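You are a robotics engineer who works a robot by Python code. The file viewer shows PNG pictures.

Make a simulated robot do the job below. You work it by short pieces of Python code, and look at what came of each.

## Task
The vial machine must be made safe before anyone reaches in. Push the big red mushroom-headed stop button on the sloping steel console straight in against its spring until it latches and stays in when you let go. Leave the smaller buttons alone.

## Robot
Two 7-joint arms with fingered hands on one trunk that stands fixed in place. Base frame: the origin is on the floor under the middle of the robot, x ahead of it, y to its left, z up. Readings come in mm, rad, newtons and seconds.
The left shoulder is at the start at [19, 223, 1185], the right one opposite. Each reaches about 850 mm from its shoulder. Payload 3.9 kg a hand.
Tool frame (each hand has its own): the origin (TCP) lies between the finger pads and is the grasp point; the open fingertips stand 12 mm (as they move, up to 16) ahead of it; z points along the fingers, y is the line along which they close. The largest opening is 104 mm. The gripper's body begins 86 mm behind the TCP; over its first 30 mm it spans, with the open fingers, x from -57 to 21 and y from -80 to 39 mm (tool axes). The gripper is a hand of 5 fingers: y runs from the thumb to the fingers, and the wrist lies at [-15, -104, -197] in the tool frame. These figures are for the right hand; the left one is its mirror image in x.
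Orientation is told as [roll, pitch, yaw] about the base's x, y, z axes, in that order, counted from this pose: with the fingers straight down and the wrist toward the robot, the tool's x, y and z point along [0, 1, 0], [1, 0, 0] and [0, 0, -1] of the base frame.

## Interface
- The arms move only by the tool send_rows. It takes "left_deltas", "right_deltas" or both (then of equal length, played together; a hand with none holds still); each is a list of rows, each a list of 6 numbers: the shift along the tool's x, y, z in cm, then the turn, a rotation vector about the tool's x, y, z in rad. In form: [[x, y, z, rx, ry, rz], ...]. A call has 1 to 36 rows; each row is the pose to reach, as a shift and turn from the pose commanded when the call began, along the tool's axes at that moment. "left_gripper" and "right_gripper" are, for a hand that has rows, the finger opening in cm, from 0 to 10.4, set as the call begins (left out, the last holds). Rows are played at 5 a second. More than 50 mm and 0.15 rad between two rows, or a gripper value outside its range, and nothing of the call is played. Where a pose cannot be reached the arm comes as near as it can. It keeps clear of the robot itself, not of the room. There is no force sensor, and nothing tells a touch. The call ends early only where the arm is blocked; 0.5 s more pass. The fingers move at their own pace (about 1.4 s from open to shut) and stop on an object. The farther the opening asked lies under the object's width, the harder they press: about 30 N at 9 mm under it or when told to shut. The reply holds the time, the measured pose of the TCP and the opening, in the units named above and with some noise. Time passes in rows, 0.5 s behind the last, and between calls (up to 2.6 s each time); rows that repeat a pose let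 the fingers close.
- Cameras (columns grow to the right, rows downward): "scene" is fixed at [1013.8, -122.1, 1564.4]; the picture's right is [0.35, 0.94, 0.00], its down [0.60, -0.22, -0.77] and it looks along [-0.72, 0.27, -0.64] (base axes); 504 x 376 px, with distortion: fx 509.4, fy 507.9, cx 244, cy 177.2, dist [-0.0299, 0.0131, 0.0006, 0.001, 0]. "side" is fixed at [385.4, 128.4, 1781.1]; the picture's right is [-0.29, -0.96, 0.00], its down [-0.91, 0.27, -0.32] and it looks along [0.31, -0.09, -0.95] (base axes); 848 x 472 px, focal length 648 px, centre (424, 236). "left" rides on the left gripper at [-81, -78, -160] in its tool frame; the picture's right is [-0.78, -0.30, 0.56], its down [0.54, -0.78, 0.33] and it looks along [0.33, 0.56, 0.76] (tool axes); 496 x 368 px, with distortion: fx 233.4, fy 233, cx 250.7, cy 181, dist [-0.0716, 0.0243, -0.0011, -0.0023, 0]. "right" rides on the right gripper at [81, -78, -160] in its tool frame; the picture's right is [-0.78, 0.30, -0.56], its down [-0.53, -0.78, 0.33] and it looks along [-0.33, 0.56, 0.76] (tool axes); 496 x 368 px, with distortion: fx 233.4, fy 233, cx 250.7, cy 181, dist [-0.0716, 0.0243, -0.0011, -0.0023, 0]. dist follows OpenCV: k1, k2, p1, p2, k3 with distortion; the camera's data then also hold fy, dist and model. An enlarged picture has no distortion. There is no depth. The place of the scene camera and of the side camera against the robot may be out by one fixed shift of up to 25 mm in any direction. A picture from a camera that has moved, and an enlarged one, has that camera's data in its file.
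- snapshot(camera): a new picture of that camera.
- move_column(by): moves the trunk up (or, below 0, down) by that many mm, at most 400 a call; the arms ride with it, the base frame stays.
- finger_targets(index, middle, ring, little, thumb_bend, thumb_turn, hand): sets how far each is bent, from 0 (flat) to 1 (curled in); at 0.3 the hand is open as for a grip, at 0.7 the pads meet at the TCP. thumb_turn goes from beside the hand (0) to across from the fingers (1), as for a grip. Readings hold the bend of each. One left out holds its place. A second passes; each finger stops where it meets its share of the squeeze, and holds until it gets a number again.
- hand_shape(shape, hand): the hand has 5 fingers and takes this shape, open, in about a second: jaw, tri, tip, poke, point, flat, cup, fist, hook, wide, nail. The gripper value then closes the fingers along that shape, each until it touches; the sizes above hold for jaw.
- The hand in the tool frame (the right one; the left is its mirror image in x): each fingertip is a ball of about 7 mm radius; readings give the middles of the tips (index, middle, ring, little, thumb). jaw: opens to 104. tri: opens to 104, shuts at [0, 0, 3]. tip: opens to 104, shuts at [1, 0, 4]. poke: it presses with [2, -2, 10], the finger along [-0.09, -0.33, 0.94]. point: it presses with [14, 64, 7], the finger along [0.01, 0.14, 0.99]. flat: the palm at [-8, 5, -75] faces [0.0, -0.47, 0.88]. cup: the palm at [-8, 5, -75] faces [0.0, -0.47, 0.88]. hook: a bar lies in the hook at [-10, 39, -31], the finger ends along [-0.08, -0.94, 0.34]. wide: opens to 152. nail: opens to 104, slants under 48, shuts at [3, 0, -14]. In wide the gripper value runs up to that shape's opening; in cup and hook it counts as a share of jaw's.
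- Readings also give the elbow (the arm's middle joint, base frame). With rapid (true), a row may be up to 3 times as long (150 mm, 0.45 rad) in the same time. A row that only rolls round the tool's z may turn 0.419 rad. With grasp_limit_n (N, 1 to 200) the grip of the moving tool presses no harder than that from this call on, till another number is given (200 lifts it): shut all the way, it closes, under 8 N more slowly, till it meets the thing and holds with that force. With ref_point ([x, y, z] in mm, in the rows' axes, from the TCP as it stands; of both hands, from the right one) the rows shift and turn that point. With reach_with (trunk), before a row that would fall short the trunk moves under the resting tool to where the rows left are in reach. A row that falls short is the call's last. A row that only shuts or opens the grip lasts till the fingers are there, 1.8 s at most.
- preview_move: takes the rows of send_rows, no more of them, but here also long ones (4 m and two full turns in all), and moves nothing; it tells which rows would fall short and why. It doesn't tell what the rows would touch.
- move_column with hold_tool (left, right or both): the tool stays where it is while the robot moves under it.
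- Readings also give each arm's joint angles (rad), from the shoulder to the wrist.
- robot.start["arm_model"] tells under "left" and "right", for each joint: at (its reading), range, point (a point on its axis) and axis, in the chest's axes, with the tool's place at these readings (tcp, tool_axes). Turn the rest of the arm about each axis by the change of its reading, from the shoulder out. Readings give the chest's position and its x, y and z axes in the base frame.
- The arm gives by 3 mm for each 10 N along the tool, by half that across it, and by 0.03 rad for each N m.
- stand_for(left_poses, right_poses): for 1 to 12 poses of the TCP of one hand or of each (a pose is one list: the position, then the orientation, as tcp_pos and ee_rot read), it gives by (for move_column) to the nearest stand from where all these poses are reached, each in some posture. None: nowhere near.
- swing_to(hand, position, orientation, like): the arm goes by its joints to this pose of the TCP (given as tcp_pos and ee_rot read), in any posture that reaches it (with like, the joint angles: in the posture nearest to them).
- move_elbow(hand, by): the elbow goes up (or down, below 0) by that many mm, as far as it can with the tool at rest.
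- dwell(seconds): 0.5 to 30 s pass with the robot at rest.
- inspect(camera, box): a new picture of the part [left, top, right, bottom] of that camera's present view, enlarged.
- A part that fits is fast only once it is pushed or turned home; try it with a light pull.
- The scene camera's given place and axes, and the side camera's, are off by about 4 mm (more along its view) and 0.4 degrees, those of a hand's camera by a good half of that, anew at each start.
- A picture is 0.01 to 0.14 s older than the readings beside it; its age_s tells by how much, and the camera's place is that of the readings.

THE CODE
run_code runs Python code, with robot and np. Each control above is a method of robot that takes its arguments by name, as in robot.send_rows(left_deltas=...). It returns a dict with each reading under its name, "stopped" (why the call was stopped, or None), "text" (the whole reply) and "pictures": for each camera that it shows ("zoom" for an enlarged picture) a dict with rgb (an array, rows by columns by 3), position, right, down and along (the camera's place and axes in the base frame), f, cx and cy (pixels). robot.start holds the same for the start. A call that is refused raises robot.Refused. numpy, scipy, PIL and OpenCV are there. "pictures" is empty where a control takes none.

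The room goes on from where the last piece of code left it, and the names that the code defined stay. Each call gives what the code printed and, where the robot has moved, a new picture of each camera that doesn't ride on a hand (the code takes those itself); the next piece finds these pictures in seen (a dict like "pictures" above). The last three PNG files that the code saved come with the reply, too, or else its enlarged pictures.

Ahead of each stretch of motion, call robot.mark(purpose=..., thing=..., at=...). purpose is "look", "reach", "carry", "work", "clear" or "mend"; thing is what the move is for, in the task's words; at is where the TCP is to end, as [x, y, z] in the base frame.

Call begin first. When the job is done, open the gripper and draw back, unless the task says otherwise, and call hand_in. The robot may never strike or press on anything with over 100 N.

Request:
begin()

```text
The code runs in /workdir/runs/start0.
t: 0.0
left_tcp_pos: [508.6, 275.0, 1210.9]
left_ee_rot: [-0.001, 0.0, 0.001]
left_gripper_width: 103.7
left_shape: jaw
left_bend: [0.3, 0.3, 0.3, 0.3, 0.3, 0.97]
left_fingertips: [[-5.9, 57.6, 2.8], [10.5, 59.4, 3.4], [27.9, 59.7, 0.5], [42.7, 57.1, -18.9], [0.2, -58.4, 2.4]]
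left_joint angles: [1.585, 0.801, -0.775, 1.693, 1.143, -1.88, 0.642]
left_elbow: [255.8, 448.2, 1195.9]
right_tcp_pos: [560.0, -119.6, 1217.2]
right_ee_rot: [0.0, 0.004, 0.0]
right_gripper_width: 103.5
right_shape: jaw
right_bend: [0.3, 0.3, 0.3, 0.3, 0.3, 0.97]
right_fingertips: [[6.2, 57.6, 2.3], [-11.2, 59.6, 4.1], [-27.6, 59.1, -0.1], [-43.1, 57.2, -19.3], [-0.2, -59.0, 2.0]]
right_joint angles: [1.88, 0.485, -1.237, 1.449, -1.915, 1.677, -2.25]
right_elbow: [301.8, -356.8, 1272.1]
trunk travel left (down, up): [-300.0, 91.0]
chest position: [-19.0, 0.9, 1186.1]
chest axes: [[0.9994, -0.0002, -0.0335], [0.0002, 1.0, -0.0007], [0.0335, 0.0007, 0.9994]]
at 0 s; pictures: scene, side
```

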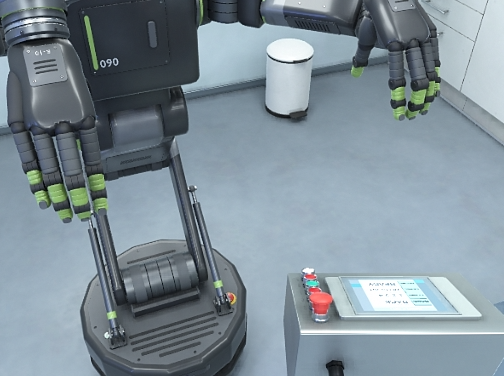

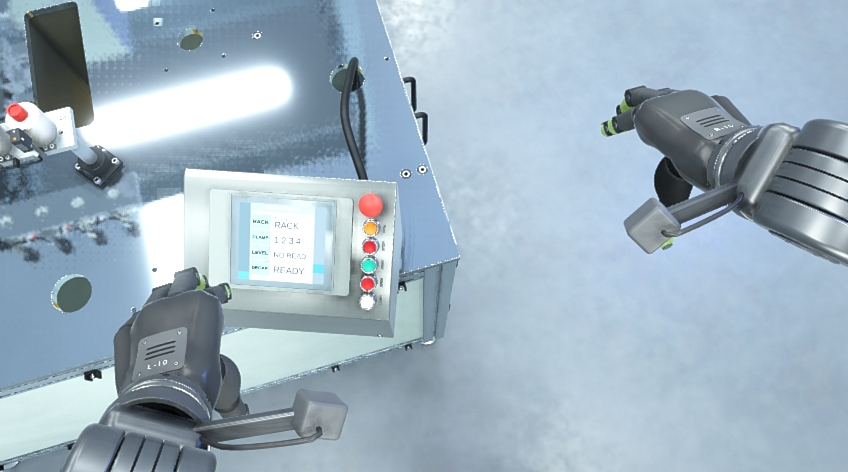

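```python
from PIL import Image
import cv2
print(robot.start.keys())
P={}
r=robot.inspect(camera='side',box=[310,160,430,340]); P['side1']=r['pictures']['zoom']; Image.fromarray(P['side1']['rgb']).save('side1.png')
r=robot.inspect(camera='scene',box=[270,250,380,350]); P['scene1']=r['pictures']['zoom']; Image.fromarray(P['scene1']['rgb']).save('scene1.png')
r=robot.inspect(camera='scene',box=[270,240,504,376]); P['scene2']=r['pictures']['zoom']; Image.fromarray(P['scene2']['rgb']).save('scene2.png')
for k,p in P.items(): print(k,{a:(b if a!='rgb' else b.shape) for a,b in p.items()})
print(robot.start['arm_model'])
```

```text
dict_keys(['stopped', 'text', 't', 'left_tcp_pos', 'left_ee_rot', 'left_gripper_width', 'left_shape', 'left_bend', 'left_fingertips', 'left_joint angles', 'left_elbow', 'right_tcp_pos', 'right_ee_rot', 'right_gripper_width', 'right_shape', 'right_bend', 'right_fingertips', 'right_joint angles', 'right_elbow', 'trunk travel left (down, up)', 'chest position', 'chest axes', 'pictures', 'arm_model'])
side1 {'position': array([ 385.4,  128.4, 1781.1]), 'right': array([-0.2851, -0.9585,  0.    ]), 'down': array([-0.9069,  0.2697, -0.3237]), 'along': array([ 0.3103, -0.0923, -0.9462]), 'f': 1700.3, 'cx': 565.6, 'cy': 199.3, 'age_s': 0.028, 'rgb': (472, 848, 3)}
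scene1 {'position': array([1013.8, -122.1, 1564.4]), 'right': array([0.3466, 0.938 , 0.    ]), 'down': array([ 0.6008, -0.222 , -0.7679]), 'along': array([-0.7203,  0.2661, -0.6405]), 'f': 1899.2, 'cx': -51.1, 'cy': -272.4, 'age_s': 0.056, 'rgb': (376, 504, 3)}
scene2 {'position': array([1013.8, -122.1, 1564.4]), 'right': array([0.3466, 0.938 , 0.    ]), 'down': array([ 0.6008, -0.222 , -0.7679]), 'along': array([-0.7203,  0.2661, -0.6405]), 'f': 1087.4, 'cx': -55.7, 'cy': -55.1, 'age_s': 0.056, 'rgb': (376, 504, 3)}
{'left': {'at': [1.58476, 0.80058, -0.77423, 1.69262, 1.14319, -1.87955, 0.64228], 'range': [[-1.15192, 2.96706], [-0.40143, 2.56563], [-2.56563, 2.56563], [0.03491, 2.51327], [-2.86234, 2.86234], [-2.00713, 2.00713], [-3.00197, 3.00197]], 'point': [[37.8, 152.7, 0.7], [37.8, 222.2, 0.7], [106.3, 292.7, 1.9], [275.7, 447.6, 19.0], [329.7, 405.4, 90.2], [412.4, 288.0, 237.4], [447.0, 288.0, 194.6]], 'axis': [[0.0, -1.0, -0.0007], [-0.0158, -0.0007, 0.9999], [-0.6962, -0.7177, -0.0115], [0.5241, -0.4973, -0.6913], [-0.4023, 0.5709, -0.7157], [-0.4658, -0.8006, -0.3769], [-0.6287, -0.0004, 0.7777]], 'slides': [False, False, False, False, False, False, False], 'tcp': [523.5, 273.1, 43.8], 'tool_axes': [[-0.0001, 1.0, 0.0004], [0.9994, 0.0001, 0.0341], [0.0341, 0.0004, -0.9994]]}, 'right': {'at': [1.87902, 0.48468, -1.23831, 1.44897, -1.91393, 1.67639, -2.25025], 'range': [[-1.15192, 2.96706], [-0.40143, 2.56563], [-2.56563, 2.56563], [0.03491, 2.51327], [-2.86234, 2.86234], [-2.00713, 2.00713], [-3.00197, 3.00197]], 'point': [[37.8, -154.4, 0.5], [37.8, -223.9, 0.4], [120.7, -269.7, 26.9], [320.3, -359.9, 97.7], [376.9, -296.3, 147.9], [463.2, -137.3, 245.7], [497.7, -137.3, 202.9]], 'axis': [[0.0, -1.0, -0.0007], [0.3052, 0.0007, -0.9523], [0.8426, -0.4661, 0.2697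], [-0.4333, -0.2894, 0.8535], [0.4198, 0.7732, 0.4753], [-0.6053, 0.6287, -0.4882], [0.6283, 0.0007, -0.778]], 'slides': [False, False, False, False, False, False, False], 'tcp': [574.2, -122.2, 52.1], 'tool_axes': [[-0.0001, 1.0, 0.0009], [0.9994, 0.0001, 0.0336], [0.0336, 0.0009, -0.9994]]}}
at 0 s; pictures: side1.png, scene1.png, scene2.png
```

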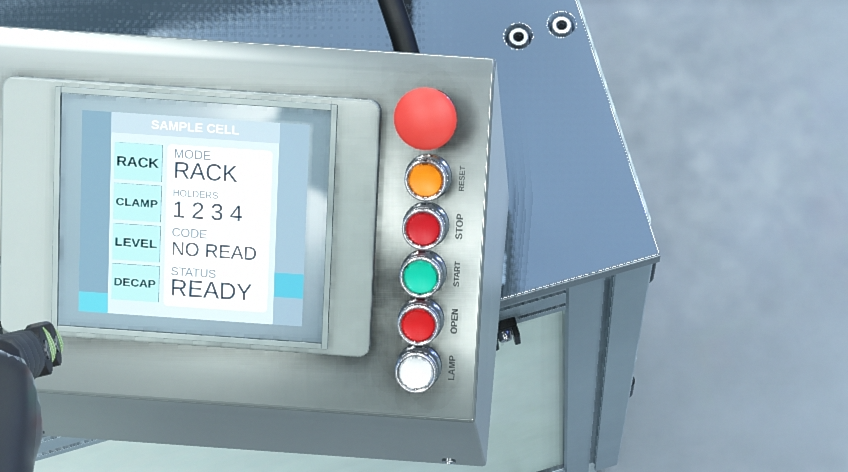

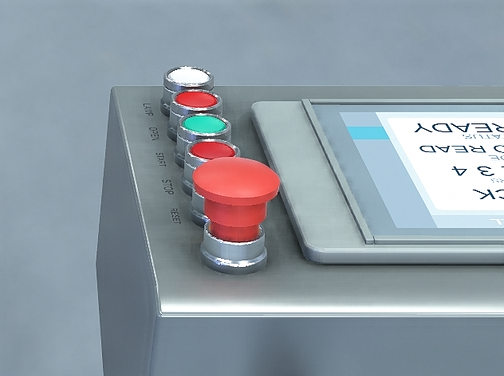

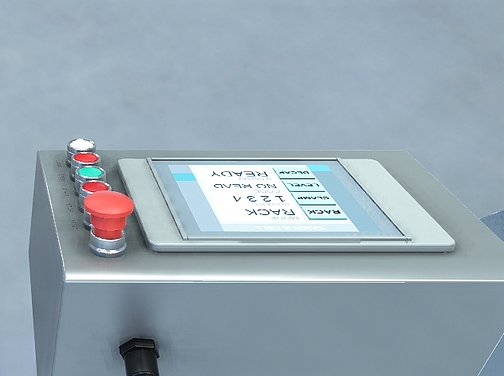

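```python
for c in ['left','right']:
    r=robot.snapshot(camera=c); P[c]=r['pictures'][c]; Image.fromarray(P[c]['rgb']).resize((992,736),Image.LANCZOS).save(c+'.png')
    print(c,{a:(b if a!='rgb' else b.shape) for a,b in P[c].items()})
r=robot.inspect(camera='side',box=[170,155,410,345]); P['side2']=r['pictures']['zoom']; Image.fromarray(P['side2']['rgb']).save('side2.png')
print({a:(b if a!='rgb' else b.shape) for a,b in P['side2'].items()})
```

```text
left {'position': array([ 430.2,  195. , 1369.4]), 'right': array([-0.2958, -0.7775, -0.555 ]), 'down': array([-0.7767,  0.534 , -0.334 ]), 'along': array([ 0.556 ,  0.3323, -0.7618]), 'f': 233.4, 'cx': 250.7, 'cy': 181.0, 'fy': 233.0, 'dist': array([-0.0716,  0.0243, -0.0011, -0.0023,  0.    ]), 'model': 'radial', 'age_s': 0.019, 'rgb': (368, 496, 3)}
right {'position': array([ 482.6,  -39.8, 1375.7]), 'right': array([ 0.2971, -0.7749,  0.5578]), 'down': array([-0.7767, -0.5359, -0.3309]), 'along': array([ 0.5554, -0.3349, -0.7611]), 'f': 233.4, 'cx': 250.7, 'cy': 181.0, 'fy': 233.0, 'dist': array([-0.0716,  0.0243, -0.0011, -0.0023,  0.    ]), 'model': 'radial', 'age_s': 0.025, 'rgb': (368, 496, 3)}
{'position': array([ 385.4,  128.4, 1781.1]), 'right': array([-0.2851, -0.9585,  0.    ]), 'down': array([-0.9069,  0.2697, -0.3237]), 'along': array([ 0.3103, -0.0923, -0.9462]), 'f': 1610.8, 'cx': 756.9, 'cy': 201.2, 'age_s': 0.028, 'rgb': (472, 848, 3)}
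at 0 s; pictures: left.png, right.png, side2.png
```

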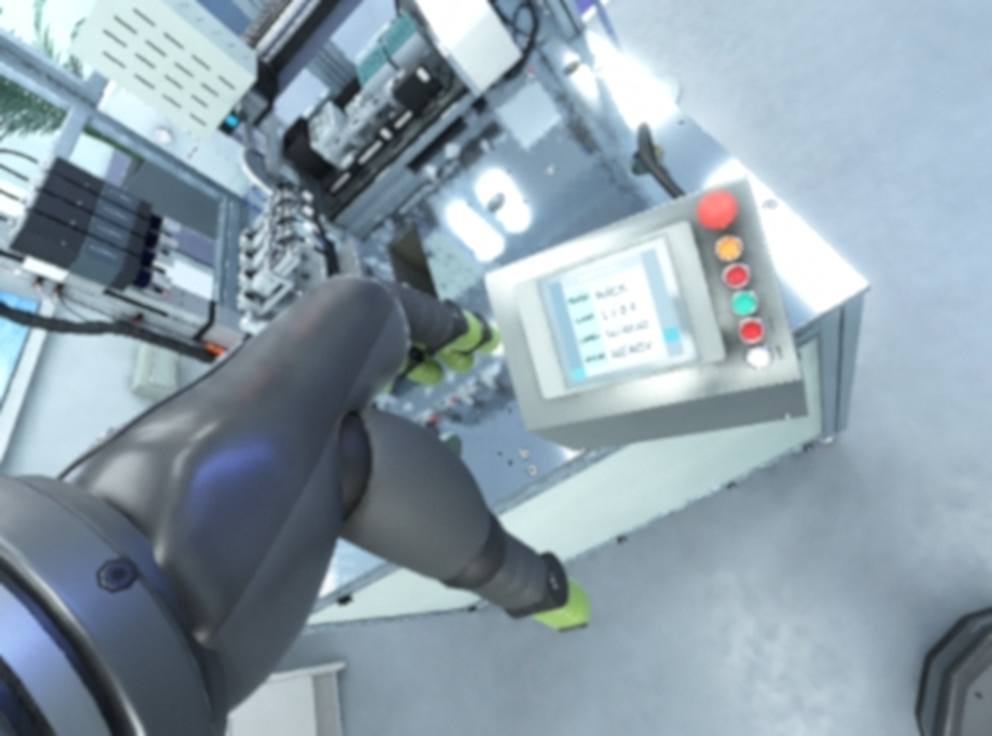

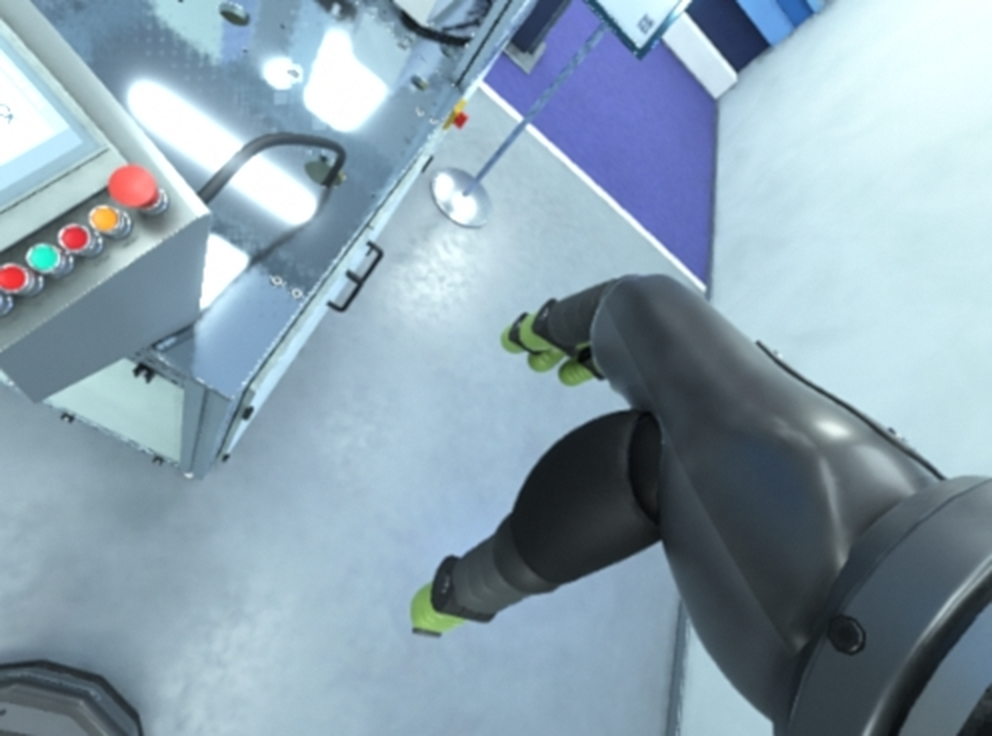

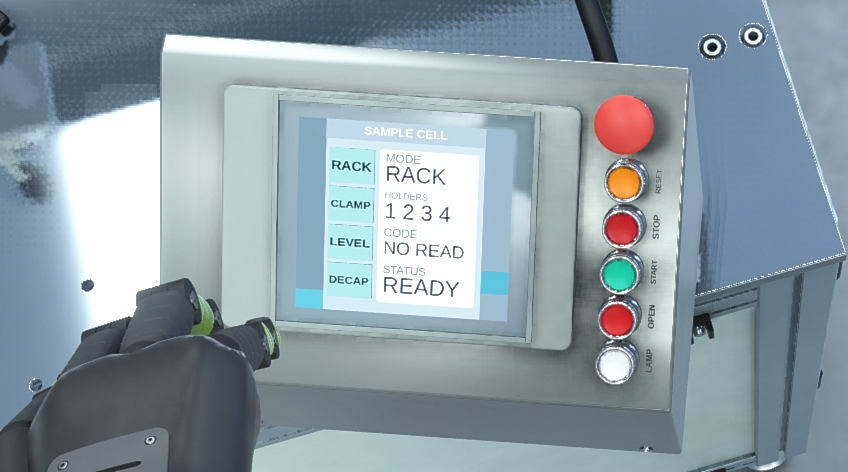

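```python
r=robot.inspect(camera='left',box=[235,75,415,225]); P['L1']=r['pictures']['zoom']; Image.fromarray(P['L1']['rgb']).resize((992,736),Image.LANCZOS).save('L1.png')
r=robot.inspect(camera='right',box=[0,55,130,185]); P['R1']=r['pictures']['zoom']; Image.fromarray(P['R1']['rgb']).resize((992,736),Image.LANCZOS).save('R1.png')
Image.fromarray(P['scene1']['rgb']).resize((1008,752),Image.LANCZOS).save('S1.png')
for k in ['L1','R1']: print(k,{a:(b if a!='rgb' else b.shape) for a,b in P[k].items()})
```

```text
L1 {'position': array([ 430.2,  195. , 1369.4]), 'right': array([-0.2958, -0.7775, -0.555 ]), 'down': array([-0.7767,  0.534 , -0.334 ]), 'along': array([ 0.556 ,  0.3323, -0.7618]), 'f': 549.5, 'cx': 63.9, 'cy': 260.6, 'age_s': 0.019, 'rgb': (369, 496, 3)}
R1 {'position': array([ 482.6,  -39.8, 1375.7]), 'right': array([ 0.2971, -0.7749,  0.5578]), 'down': array([-0.7767, -0.5359, -0.3309]), 'along': array([ 0.5554, -0.3349, -0.7611]), 'f': 631.0, 'cx': 726.8, 'cy': 356.4, 'age_s': 0.025, 'rgb': (369, 496, 3)}
at 0 s; pictures: L1.png, R1.png, S1.png
```

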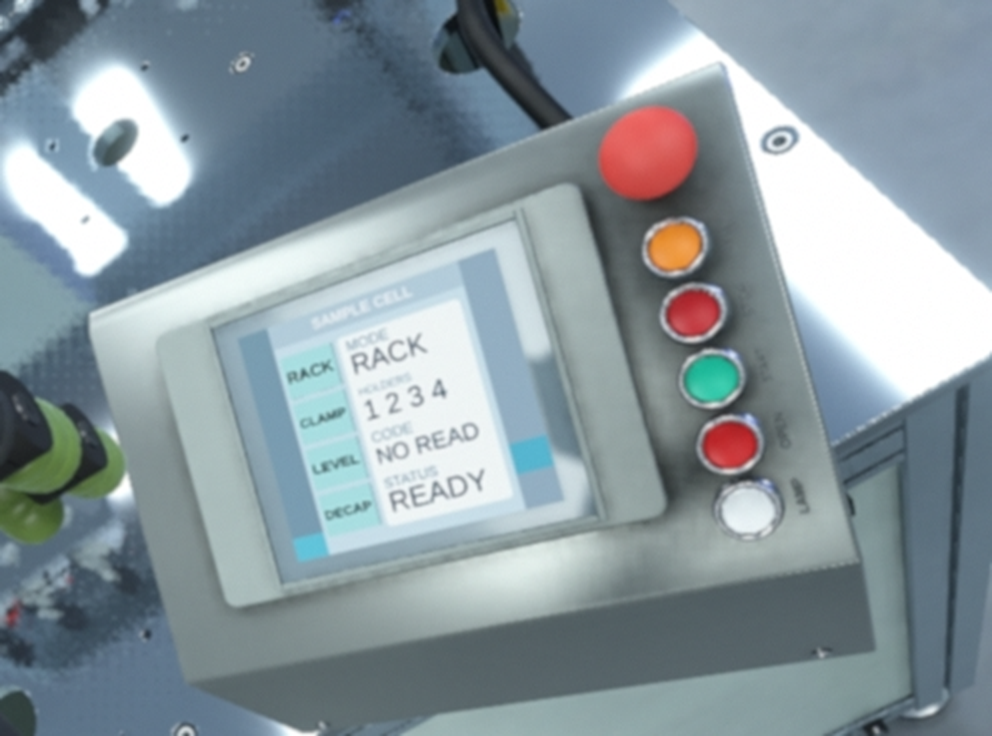

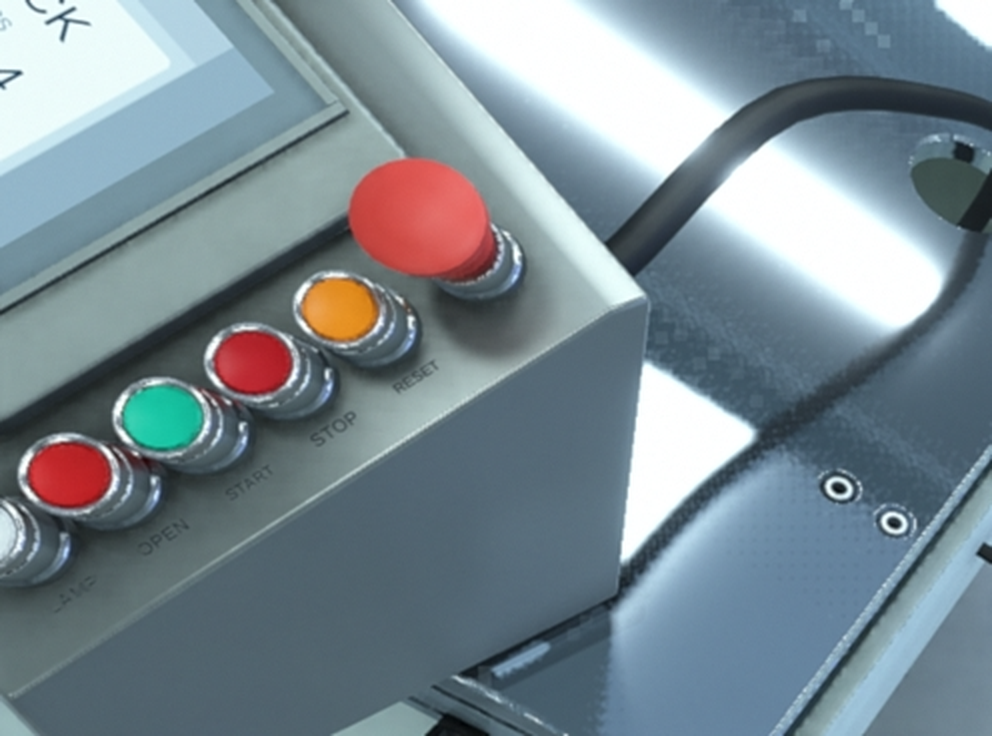

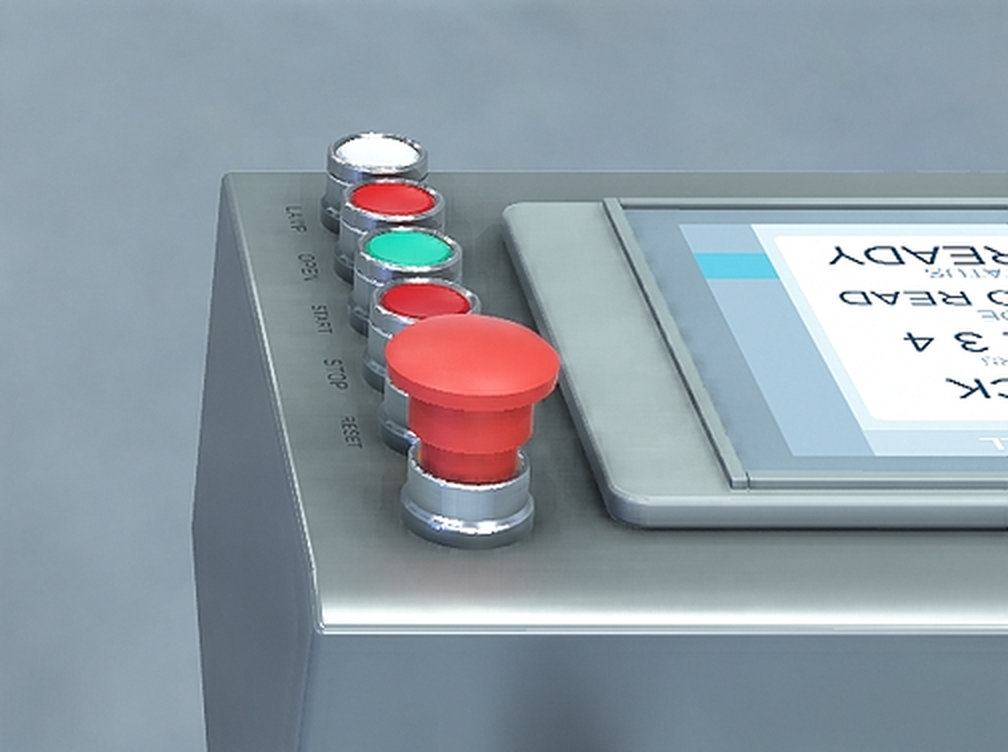

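```python
from scipy.optimize import least_squares
from scipy.spatial.transform import Rotation as Rot
def ray(p,uv):
    d=p['along']+p['right']*(uv[0]-p['cx'])/p['f']+p['down']*(uv[1]-p['cy'])/p['f']
    return p['position'],d/np.linalg.norm(d)
def proj(p,X):
    d=np.array(X)-p['position']; z=d@p['along']
    return np.array([p['cx']+p['f']*(d@p['right'])/z,p['cy']+p['f']*(d@p['down'])/z])
def tri(rays):
    A=np.zeros((3,3));b=np.zeros(3)
    for o,d in rays:
        M=np.eye(3)-np.outer(d,d);A+=M;b+=M@o
    X=np.linalg.solve(A,b)
    return X,[round(float(np.linalg.norm(np.cross(X-o,d))),1) for o,d in rays]
h=lambda u,v:((u-0.5)/2,(v-0.5)/2)
h2=lambda u,v:((u-0.5)/2,(v+0.5)*369/736-0.5)
obs={
'mush':{'L1':h2(648,153),'R1':h2(420,216),'side2':(624,124),'scene1':h(472,357)},
'orange':{'L1':h2(675,246),'R1':h2(339,309),'side2':(624,182)},
'stop':{'L1':h2(693,313),'R1':h2(253,362),'side2':(622,228),'scene1':h(425,299)},
'green':{'L1':h2(712,378),'R1':h2(161,417),'side2':(620,273),'scene1':h(408,247)},
'open':{'L1':h2(729,444),'R1':h2(69,474),'side2':(617,319),'scene1':h(392,198)},
'white':{'L1':h2(748,509),'side2':(615,365),'scene1':h(377,151)},
'sTR':{'L1':h2(495,248),'R1':h2(273,92),'side2':(515,130),'scene1':h(793,456)},
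'sBR':{'L1':h2(563,499),'side2':(508,321),'scene1':h(679,224)},
'sTL':{'L1':h2(238,338),'side2':(299,116)},
'sBL':{'L1':h2(300,563),'side2':(295,306)},
'cBR':{'L1':h2(860,562),'R1':h2(12,697),'side2':(672,410),'scene1':h(226,173)},
}
for k,o in obs.items():
    print(k,'all',*tri([ray(P[c],uv) for c,uv in o.items()]))
    if 'R1' in o: print('    hands',*tri([ray(P[c],o[c]) for c in ['L1','R1']]))
    if 'scene1' in o: print('    fixed',*tri([ray(P[c],o[c]) for c in ['side2','scene1']]))
r=robot.inspect(camera='scene',box=[330,262,490,330]); P['scene3']=r['pictures']['zoom']; Image.fromarray(P['scene3']['rgb']).resize((1008,752),Image.LANCZOS).save('S3.png')
print(P['scene3']['rgb'].shape)
```

```text
mush all [ 678.30663692  112.16625226 1038.06845893] [5.0, 7.7, 8.9, 6.8]
    hands [ 673.3121729   117.7555588  1040.71494504] [0.5, 0.5]
    fixed [ 682.69103356  105.09364272 1044.49983352] [2.9, 2.9]
orange all [ 658.33146212  121.47043064 1013.63715243] [4.1, 5.9, 9.7]
    hands [ 654.05843904  124.81293914 1013.7813168 ] [0.8, 0.8]
stop all [ 639.27207142  126.53840948 1000.10743596] [5.5, 7.2, 8.7, 6.9]
    hands [ 635.23943066  132.11518939 1002.04341979] [0.6, 0.6]
    fixed [ 643.89730482  119.52520604 1006.27163517] [3.0, 3.0]
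green all [619.77705652 133.60142949 989.5201426 ] [5.4, 7.5, 8.7, 7.0]
    hands [615.50601124 139.05548551 992.15567327] [0.7, 0.7]
    fixed [624.67775389 126.61397444 995.27908034] [3.0, 3.0]
open all [600.31714296 140.98866372 978.48439228] [5.5, 7.0, 8.1, 7.2]
    hands [596.69492206 146.40140667 980.53227217] [0.8, 0.8]
    fixed [604.98784685 134.21193337 983.60848344] [3.2, 3.2]
white all [582.52063477 146.27937523 965.37562866] [6.9, 5.6, 5.8]
    fixed [585.01589497 141.6420693  971.99716098] [3.2, 3.2]
sTR all [ 700.16650053  165.38888622 1013.76244965] [5.3, 7.5, 9.4, 6.9]
    hands [ 695.05998049  170.44584951 1016.26141363] [0.7, 0.7]
    fixed [ 704.66732544  157.84488546 1020.44229209] [3.3, 3.3]
sBR all [620.42350913 193.99462227 966.73610498] [7.4, 5.9, 5.9]
    fixed [622.79541899 188.65233699 973.16532162] [3.2, 3.2]
sTL all [762.43423469 274.94606616 983.39994241] [4.1, 4.1]
sBL all [679.77608711 310.48970194 922.85774178] [4.7, 4.7]
cBR all [555.68254843 127.35237926 940.91607898] [6.0, 6.8, 7.8, 6.9]
    hands [552.82504696 133.31760187 942.28791123] [0.4, 0.4]
    fixed [560.1177016  120.46652777 945.64665128] [2.4, 2.4]
(376, 504, 3)
at 0 s; pictures: S3.png
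```

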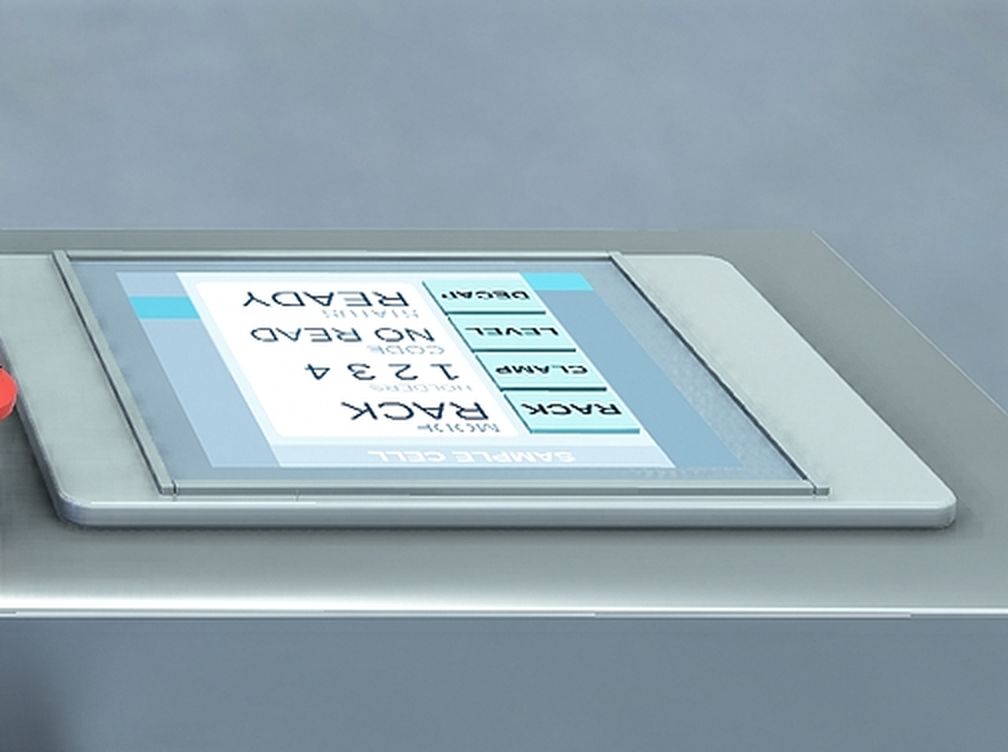

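```python
obs['sTL']['scene3']=h(743,468); obs['sBL']['scene3']=h(577,273); obs['sTR']['scene3']=h(211,467); obs['sBR']['scene3']=h(116,272)
obs['cBL']={'L1':h2(188,684),'scene3':h(814,231)}
names=list(obs); cams=['L1','R1','side2','scene']
def camof(c): return 'scene' if c.startswith('scene') else c
def adj(c,x):
    i=cams.index(camof(c)); dp=x[3+6*i:6+6*i].copy(); R=Rot.from_rotvec(x[6+6*i:9+6*i]).as_matrix()
    if i>=2: dp=dp+x[:3]
    p=dict(P[c]); p['position']=p['position']+dp
    for a in ['right','down','along']: p[a]=R@p[a]
    return p
def res(x):
    out=list(x[:3]/14)
    for i in range(4):
        s=0.55 if i<2 else 1
        out+=list(x[3+6*i:6+6*i]/(2.5*s))+list(x[6+6*i:9+6*i]/(0.0045*s))
    X=x[27:].reshape(-1,3)
    for j,k in enumerate(names):
        for c,uv in obs[k].items(): out+=list((proj(adj(c,x),X[j])-uv)/(0.8 if k!='mush' else 2))
    return np.array(out)
x0=np.r_[np.zeros(27),np.concatenate([tri([ray(P[c],uv) for c,uv in obs[k].items()])[0] for k in names])]
s=least_squares(res,x0,x_scale='jac'); xs=s.x
np.set_printoptions(precision=3,suppress=True)
print(s.cost,xs[:3],xs[3:27].reshape(4,6))
XX={k:xs[27+3*j:30+3*j] for j,k in enumerate(names)}
for k in XX: print(k,XX[k])
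up=XX['orange']-XX['white']; up/=np.linalg.norm(up)
up2=(XX['sTR']+XX['sTL']-XX['sBR']-XX['sBL']); up2/=np.linalg.norm(up2)
rt=(XX['sTR']-XX['sTL']+XX['sBR']-XX['sBL']); rt/=np.linalg.norm(rt)
rt2=XX['cBR']-XX['cBL']; rt2/=np.linalg.norm(rt2)
print(up,up2,rt,rt2,np.degrees(np.arcsin([up[2],up2[2]])),np.degrees(np.arctan2(up[1],up[0])),np.degrees(np.arctan2(rt[1],rt[0])))
n=np.cross(rt,up); n/=np.linalg.norm(n); print(n)
for k in XX: print(k,np.array([rt,up,n])@(XX[k]-XX['cBR']))
```

```text
17.123938048135113 [-1.694 11.608 -8.005] [[-0.538  0.671 -0.378  0.001  0.001  0.   ]
 [ 0.554 -0.783  0.455 -0.001  0.    -0.002]
 [-0.723 -0.228 -4.447 -0.001  0.005  0.001]
 [ 0.669  0.598  4.191  0.003  0.001  0.001]]
mush [ 676.084  118.437 1036.161]
orange [ 656.504  125.567 1009.133]
stop [637.172 132.785 998.018]
green [617.712 139.985 987.171]
open [598.265 147.321 975.962]
white [578.576 154.547 965.046]
sTR [ 698.001  171.462 1011.704]
sBR [616.34  201.868 965.982]
sTL [ 736.008  273.747 1012.075]
sBL [654.076 304.235 966.155]
cBR [553.664 133.714 938.392]
cBL [646.499 386.317 938.468]
[ 0.828 -0.308  0.468] [ 0.83  -0.309  0.465] [-0.347 -0.938 -0.002] [-0.345 -0.939 -0.   ] [27.935 27.699] -20.399637592943343 -110.30968635963504
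[-0.44   0.161  0.883]
mush [-28.408 151.879  30.045]
orange [-28.231 120.808  15.929]
stop [-28.262  97.37   15.776]
green [-28.233  73.957  15.914]
open [-28.336  50.343  15.747]
white [-28.251  26.7    15.929]
sTR [-85.682 142.242   7.304]
sBR [-85.739  43.837   7.731]
sTL [-194.801  142.389    7.326]
sBL [-194.84    43.643    7.71 ]
cBR [0. 0. 0.]
cBL [-269.121   -0.879   -0.239]
at 0 s; pictures: none, as the robot has not moved
```

```python
R0=np.array([[0,1,0],[1,0,0],[0,0,-1.]]).T
def Rof(e): return Rot.from_euler('xyz',e).as_matrix()@R0
def eof(R): return Rot.from_matrix(R@R0.T).as_euler('xyz')
sl=np.radians(27.9); yw=np.radians(-20.3)
fw=np.array([np.cos(yw),np.sin(yw),0]); up=fw*np.cos(sl)+np.array([0,0,np.sin(sl)]); n=-fw*np.sin(sl)+np.array([0,0,np.cos(sl)]); rt=np.cross(up,n)
print(rt,up,n)
# look at head profile
B=XX['mush'].copy()
p=adj('scene1',xs); im=cv2.resize(P['scene1']['rgb'],None,fx=4,fy=4,interpolation=cv2.INTER_CUBIC).copy()
def circ(im,p,C,r,sc,col):
    pts=np.array([proj(p,C+r*(np.cos(a)*rt+np.sin(a)*up)) for a in np.linspace(0,2*np.pi,60)])
    cv2.polylines(im,[np.round(((pts+0.5)*sc-0.5)*16).astype(np.int32)],True,col,1,cv2.LINE_AA,4)
circ(im,p,B,14.8,4,(0,255,0)); circ(im,p,B-30*n,11.5,4,(255,255,0))
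for d in [0,2,4]:
    q=(proj(p,B+d*n)+0.5)*4-0.5; cv2.circle(im,(int(q[0]),int(q[1])),2,(0,0,255),-1)
Image.fromarray(im[550:1150,650:1250]).save('prof.png')
f_t=np.array([0.09,-0.33,0.94]); f_t/=np.linalg.norm(f_t)
tip_t=np.array([-2,-2,10.])
def frame(a,b):
    a=a/np.linalg.norm(a); b=b-a*(a@b); b/=np.linalg.norm(b); return np.array([a,b,np.cross(a,b)]).T
Rg=frame(-n,up)@frame(f_t,np.array([0,1.,0])).T
print(eof(Rg))
cmd_p=np.array(robot.start['left_tcp_pos']); cmd_R=Rof([0,0,0])
def row(p,R): return list(cmd_R.T@(p-cmd_p)/10)+list(Rot.from_matrix(cmd_R.T@R).as_rotvec())
Btop=B+2*n
def tcp_at(d,R=None):
    R=Rg if R is None else R
    return Btop+d*n-R@tip_t
print(tcp_at(40),tcp_at(0),'wrist',tcp_at(0)+Rg@[15,-104,-197],'cam',tcp_at(0)+Rg@[-81,-78,-160])
def path(N=12,d=35):
    p0=cmd_p;p3=tcp_at(d);p2=p3+60*n;p1=p0+(p2-p0)*0.4
    rv=Rot.from_matrix(cmd_R.T@Rg).as_rotvec(); out=[]
    for i in range(1,N+1):
        t=i/N; s=t*t*(3-2*t)*0.8+0.2*t
        p=(1-s)**3*p0+3*(1-s)**2*s*p1+3*(1-s)*s*s*p2+s**3*p3
        sr=min(1,t/0.92); sr=sr*sr*(3-2*sr)*0.7+0.3*sr
        out.append((p,cmd_R@Rot.from_rotvec(rv*sr).as_matrix()))
    return out
pp=path(); rows=[row(*q) for q in pp]
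print(np.array([q[0] for q in pp])); print(np.linalg.norm(np.diff(np.array([[0]*6]+rows),axis=0)[:,:3],axis=1),np.linalg.norm(np.diff(np.array([[0]*6]+rows),axis=0)[:,3:],axis=1))
print(robot.preview_move(left_deltas=rows+[row(tcp_at(0),Rg),row(tcp_at(-20),Rg)])['text'])
```

```text
[-0.347 -0.938  0.   ] [ 0.829 -0.307  0.468] [-0.439  0.162  0.884]
[-0.095 -0.823 -0.354]
[ 653.233  130.028 1081.384] [ 670.788  123.535 1046.034] wrist [ 482.277  229.207 1102.134] cam [ 483.518  123.096 1102.378]
[[ 513.359  269.627 1207.703]
 [ 522.553  259.263 1201.503]
 [ 535.743  244.462 1192.485]
 [ 552.218  226.166 1180.884]
 [ 570.862  205.839 1167.088]
 [ 590.214  185.355 1151.681]
 [ 608.687  166.666 1135.444]
 [ 624.861  151.385 1119.314]
 [ 637.756  140.404 1104.33 ]
 [ 646.987  133.693 1091.57 ]
 [ 652.725  130.387 1082.106]
 [ 655.428  129.217 1076.965]]
[0.786 1.518 2.178 2.722 3.084 3.212 3.089 2.748 2.261 1.712 1.155 0.592] [0.04  0.065 0.085 0.1   0.108 0.111 0.109 0.1   0.086 0.066 0.041 0.001]
every row is in reach
left fingertips at the last pose, as now bent (base frame): [[714.0, 99.0, 1069.0], [723.0, 114.0, 1068.0], [728.0, 131.0, 1071.0], [720.0, 151.0, 1080.0], [642.0, 132.0, 984.0]]
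at 0 s; pictures: scene, side, prof.png
```

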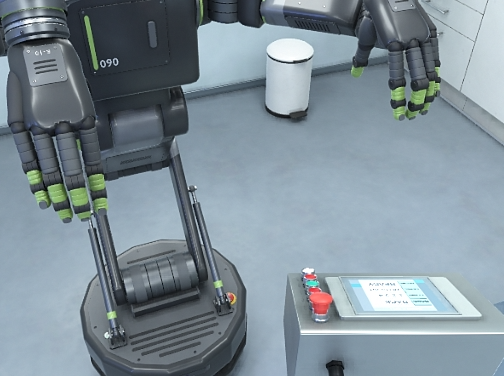

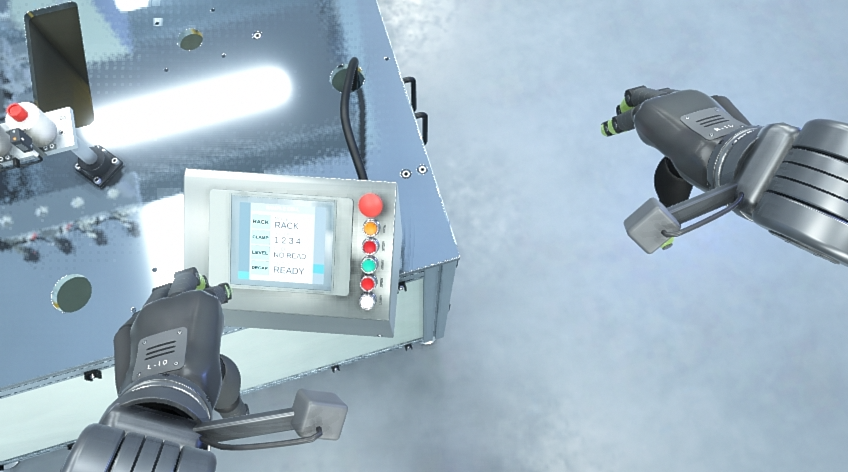

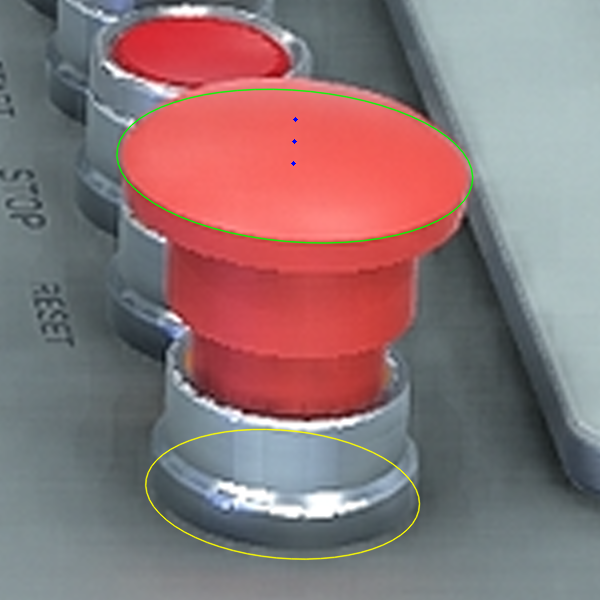

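```python
Btop=B+3.5*n
r=robot.inspect(camera='scene',box=[290,270,354,334]); P['ref']=r['pictures']['zoom']
robot.mark(purpose='reach',thing='big red mushroom-headed stop button',at=[float(v) for v in tcp_at(25)])
r=robot.hand_shape(shape='poke',hand='left'); print(r['text'])
tips=np.array(r['left_fingertips'])
print('tip heights over button top at touch',[(np.array([rt,up,n])@(tcp_at(0)+Rg@t-Btop)).round(1) for t in tips])
assert r['left_shape']=='poke' and np.sort(tips[:,2])[-2]<-12
pp=path(11,25); rows=[row(*q) for q in pp]
r=robot.send_rows(left_deltas=rows); print(r['text'])
cmd_p,cmd_R=pp[-1]
def report(r):
    p=np.array(r['left_tcp_pos']);R=Rof(r['left_ee_rot']);F=np.array([rt,up,n])
    print('tcp err (rt,up,n)',F@(p-cmd_p),'rot err',Rot.from_matrix(cmd_R.T@R).as_rotvec())
    for t in r['left_fingertips']: print('  tip',(F@(p+R@np.array(t)-Btop)).round(1))
    print(r['left_bend'],r['stopped'])
report(r)
r1=robot.snapshot(camera='left'); P['L2']=r1['pictures']['left']; Image.fromarray(P['L2']['rgb']).resize((992,736),Image.LANCZOS).save('L2.png')
r1=robot.inspect(camera='right',box=[0,30,130,160]); P['R2']=r1['pictures']['zoom']; Image.fromarray(P['R2']['rgb']).resize((992,738),Image.LANCZOS).save('R2.png')
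r1=robot.inspect(camera='scene',box=[270,230,380,340]); P['scene4']=r1['pictures']['zoom']; Image.fromarray(P['scene4']['rgb']).resize((1008,752),Image.LANCZOS).save('S4.png')
```

```text
t: 1.6
left_tcp_pos: [508.4, 275.4, 1210.6]
left_ee_rot: [-0.001, 0.0, 0.001]
left_gripper_width: 0.0
left_shape: poke
left_bend: [0.66, 0.91, 0.92, 0.92, 1.0, 0.92]
left_fingertips: [[-2.4, 4.6, 5.1], [8.7, -2.6, -45.1], [24.7, -6.9, -50.4], [37.5, -10.0, -55.2], [-11.5, 1.8, -37.7]]
left_joint angles: [1.585, 0.801, -0.773, 1.693, 1.143, -1.88, 0.642]
left_elbow: [258.5, 449.1, 1194.3]
right_tcp_pos: [559.9, -119.2, 1217.2]
right_ee_rot: [-0.002, 0.006, 0.0]
right_gripper_width: 103.5
right_shape: jaw
right_bend: [0.3, 0.3, 0.3, 0.3, 0.3, 0.97]
right_fingertips: [[6.2, 57.6, 2.3], [-11.2, 59.6, 4.1], [-27.6, 59.1, -0.1], [-43.1, 57.2, -19.3], [-0.2, -59.0, 2.0]]
right_joint angles: [1.88, 0.483, -1.239, 1.447, -1.913, 1.677, -2.25]
right_elbow: [301.8, -356.8, 1272.1]
trunk travel left (down, up): [-300.0, 91.0]
chest position: [-19.1, 0.9, 1186.1]
chest axes: [[0.9994, 0.0, -0.0334], [0.0, 1.0, -0.0007], [0.0334, 0.0007, 0.9994]]
tip heights over button top at touch [array([-0.1,  4.6,  6.8]), array([-15.9, -18.3,  50.6]), array([-32.3, -23.6,  52.7]), array([-45.5, -27.7,  55.1]), array([  4.9, -12.4,  46.9])]
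t: 5.0
left_tcp_pos: [658.4, 127.7, 1071.0]
left_ee_rot: [-0.099, -0.822, -0.349]
left_gripper_width: 0.0
left_shape: poke
left_bend: [0.71, 0.93, 0.95, 0.96, 1.0, 1.0]
left_fingertips: [[-1.9, 0.9, 2.4], [9.5, -4.2, -47.3], [24.7, -7.3, -56.9], [36.7, -9.0, -61.7], [-5.9, -3.5, -41.0]]
left_joint angles: [0.96, 0.66, -0.806, 1.676, 0.457, -0.534, 0.654]
left_elbow: [240.1, 410.3, 1037.1]
right_tcp_pos: [560.0, -119.8, 1217.1]
right_ee_rot: [-0.002, 0.006, 0.0]
right_gripper_width: 103.5
right_shape: jaw
right_bend: [0.3, 0.3, 0.3, 0.3, 0.3, 0.97]
right_fingertips: [[6.2, 57.6, 2.3], [-11.2, 59.6, 4.1], [-27.6, 59.1, -0.1], [-43.1, 57.2, -19.3], [-0.2, -59.0, 2.0]]
right_joint angles: [1.88, 0.483, -1.239, 1.449, -1.913, 1.677, -2.25]
right_elbow: [301.8, -356.8, 1272.1]
left joints allow a turn about the tool's z of: [0.349, -3.84]
trunk travel left (down, up): [-300.0, 91.0]
chest position: [-18.8, 0.5, 1186.1]
chest axes: [[0.9994, 0.0, -0.0337], [0.0, 1.0, -0.0004], [0.0337, 0.0004, 0.9994]]
tcp err (rt,up,n) [0.391 0.137 1.677] rot err [ 0.001  0.    -0.004]
  tip [-0.4  0.4 34.8]
  tip [-16.5 -20.4  78.8]
  tip [-32.5 -26.   85.4]
  tip [-44.9 -28.9  88.3]
  tip [ -0.6 -18.1  74.5]
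[0.71, 0.93, 0.95, 0.96, 1.0, 1.0] None
at 5 s; pictures: scene, side, L2.png, R2.png, S4.png
```

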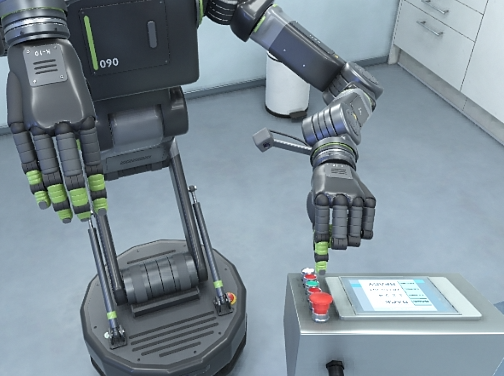

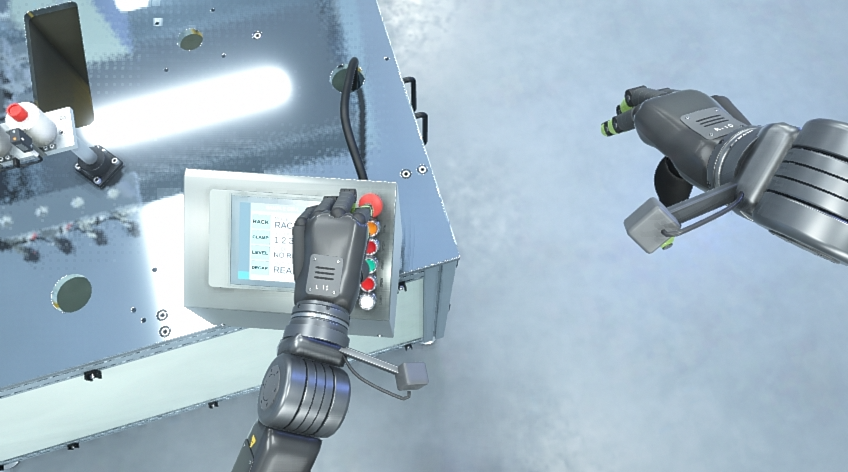

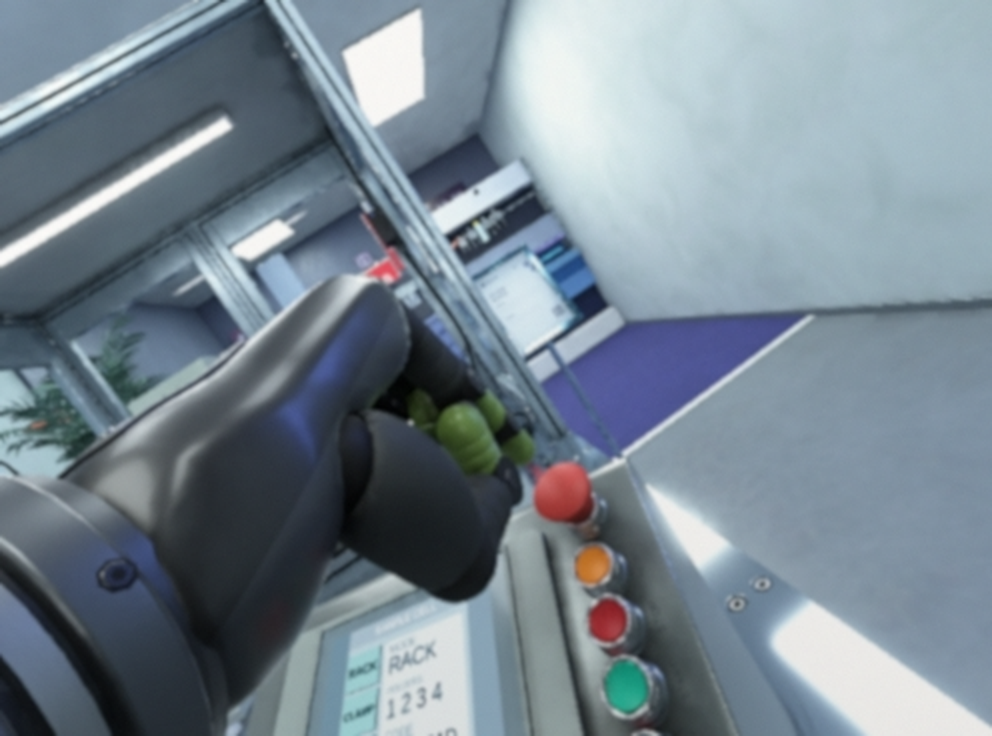

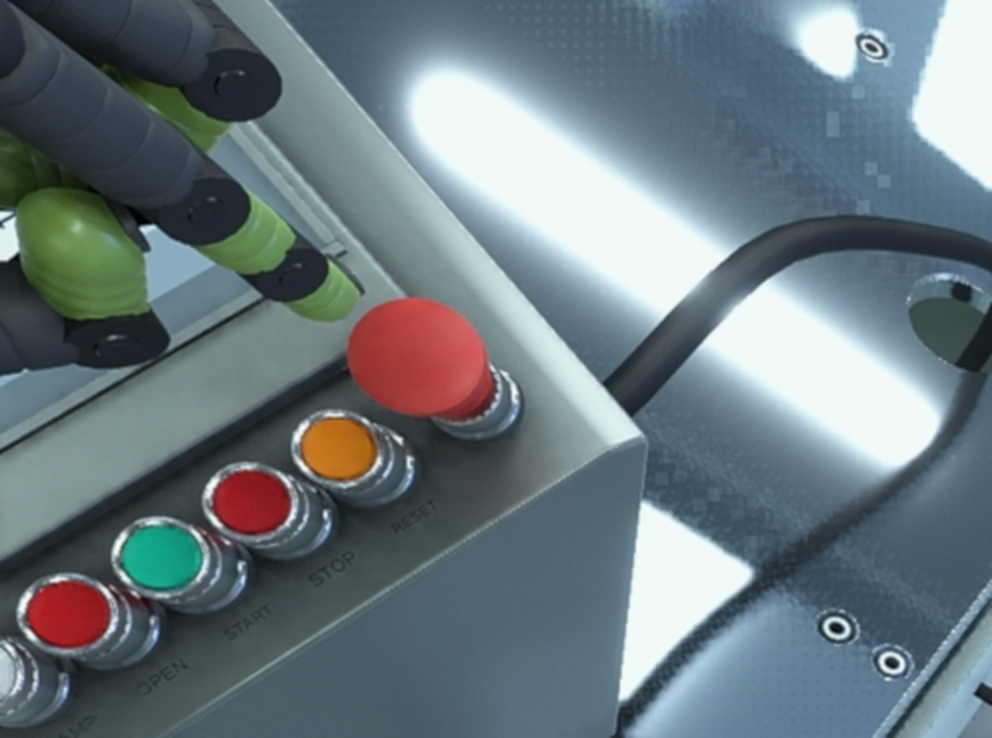

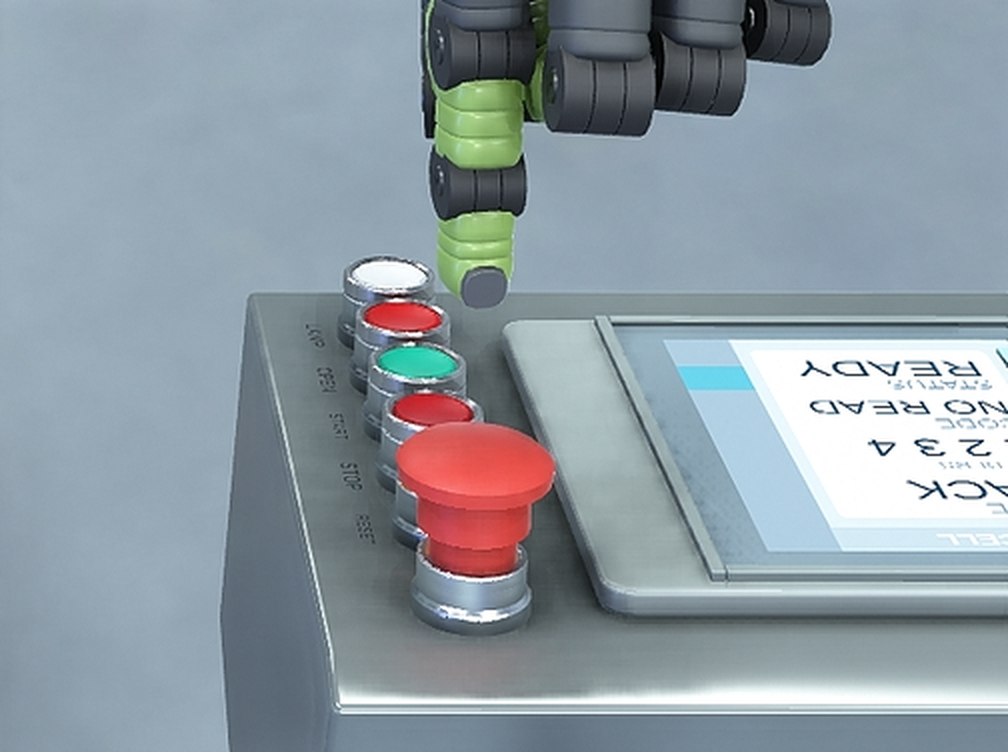

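```python
r1=robot.inspect(camera='left',box=[225,185,335,295]); P['L3']=r1['pictures']['zoom']
tipc=np.array(r['left_tcp_pos'])+Rof(r['left_ee_rot'])@np.array(r['left_fingertips'][0])
def overlay(key,p,fn):
    im=cv2.resize(P[key]['rgb'],None,fx=2,fy=2,interpolation=cv2.INTER_CUBIC).copy()
    circ(im,p,B,14.8,2,(0,255,0))
    f=lambda X: tuple(int(round(v)) for v in (proj(p,X)+0.5)*2-0.5)
    cv2.line(im,f(Btop),f(Btop+60*n),(255,255,0),1,cv2.LINE_AA)
    cv2.circle(im,f(tipc),int(2*7*p['f']/((tipc-p['position'])@p['along'])),(0,0,255),1,cv2.LINE_AA)
    Image.fromarray(im).save(fn)
overlay('L3',P['L3'],'o1.png'); overlay('R2',P['R2'],'o2.png'); overlay('scene4',adj('scene4',xs),'o3.png')
```

```text
at 5 s; pictures: o1.png, o2.png, o3.png
```

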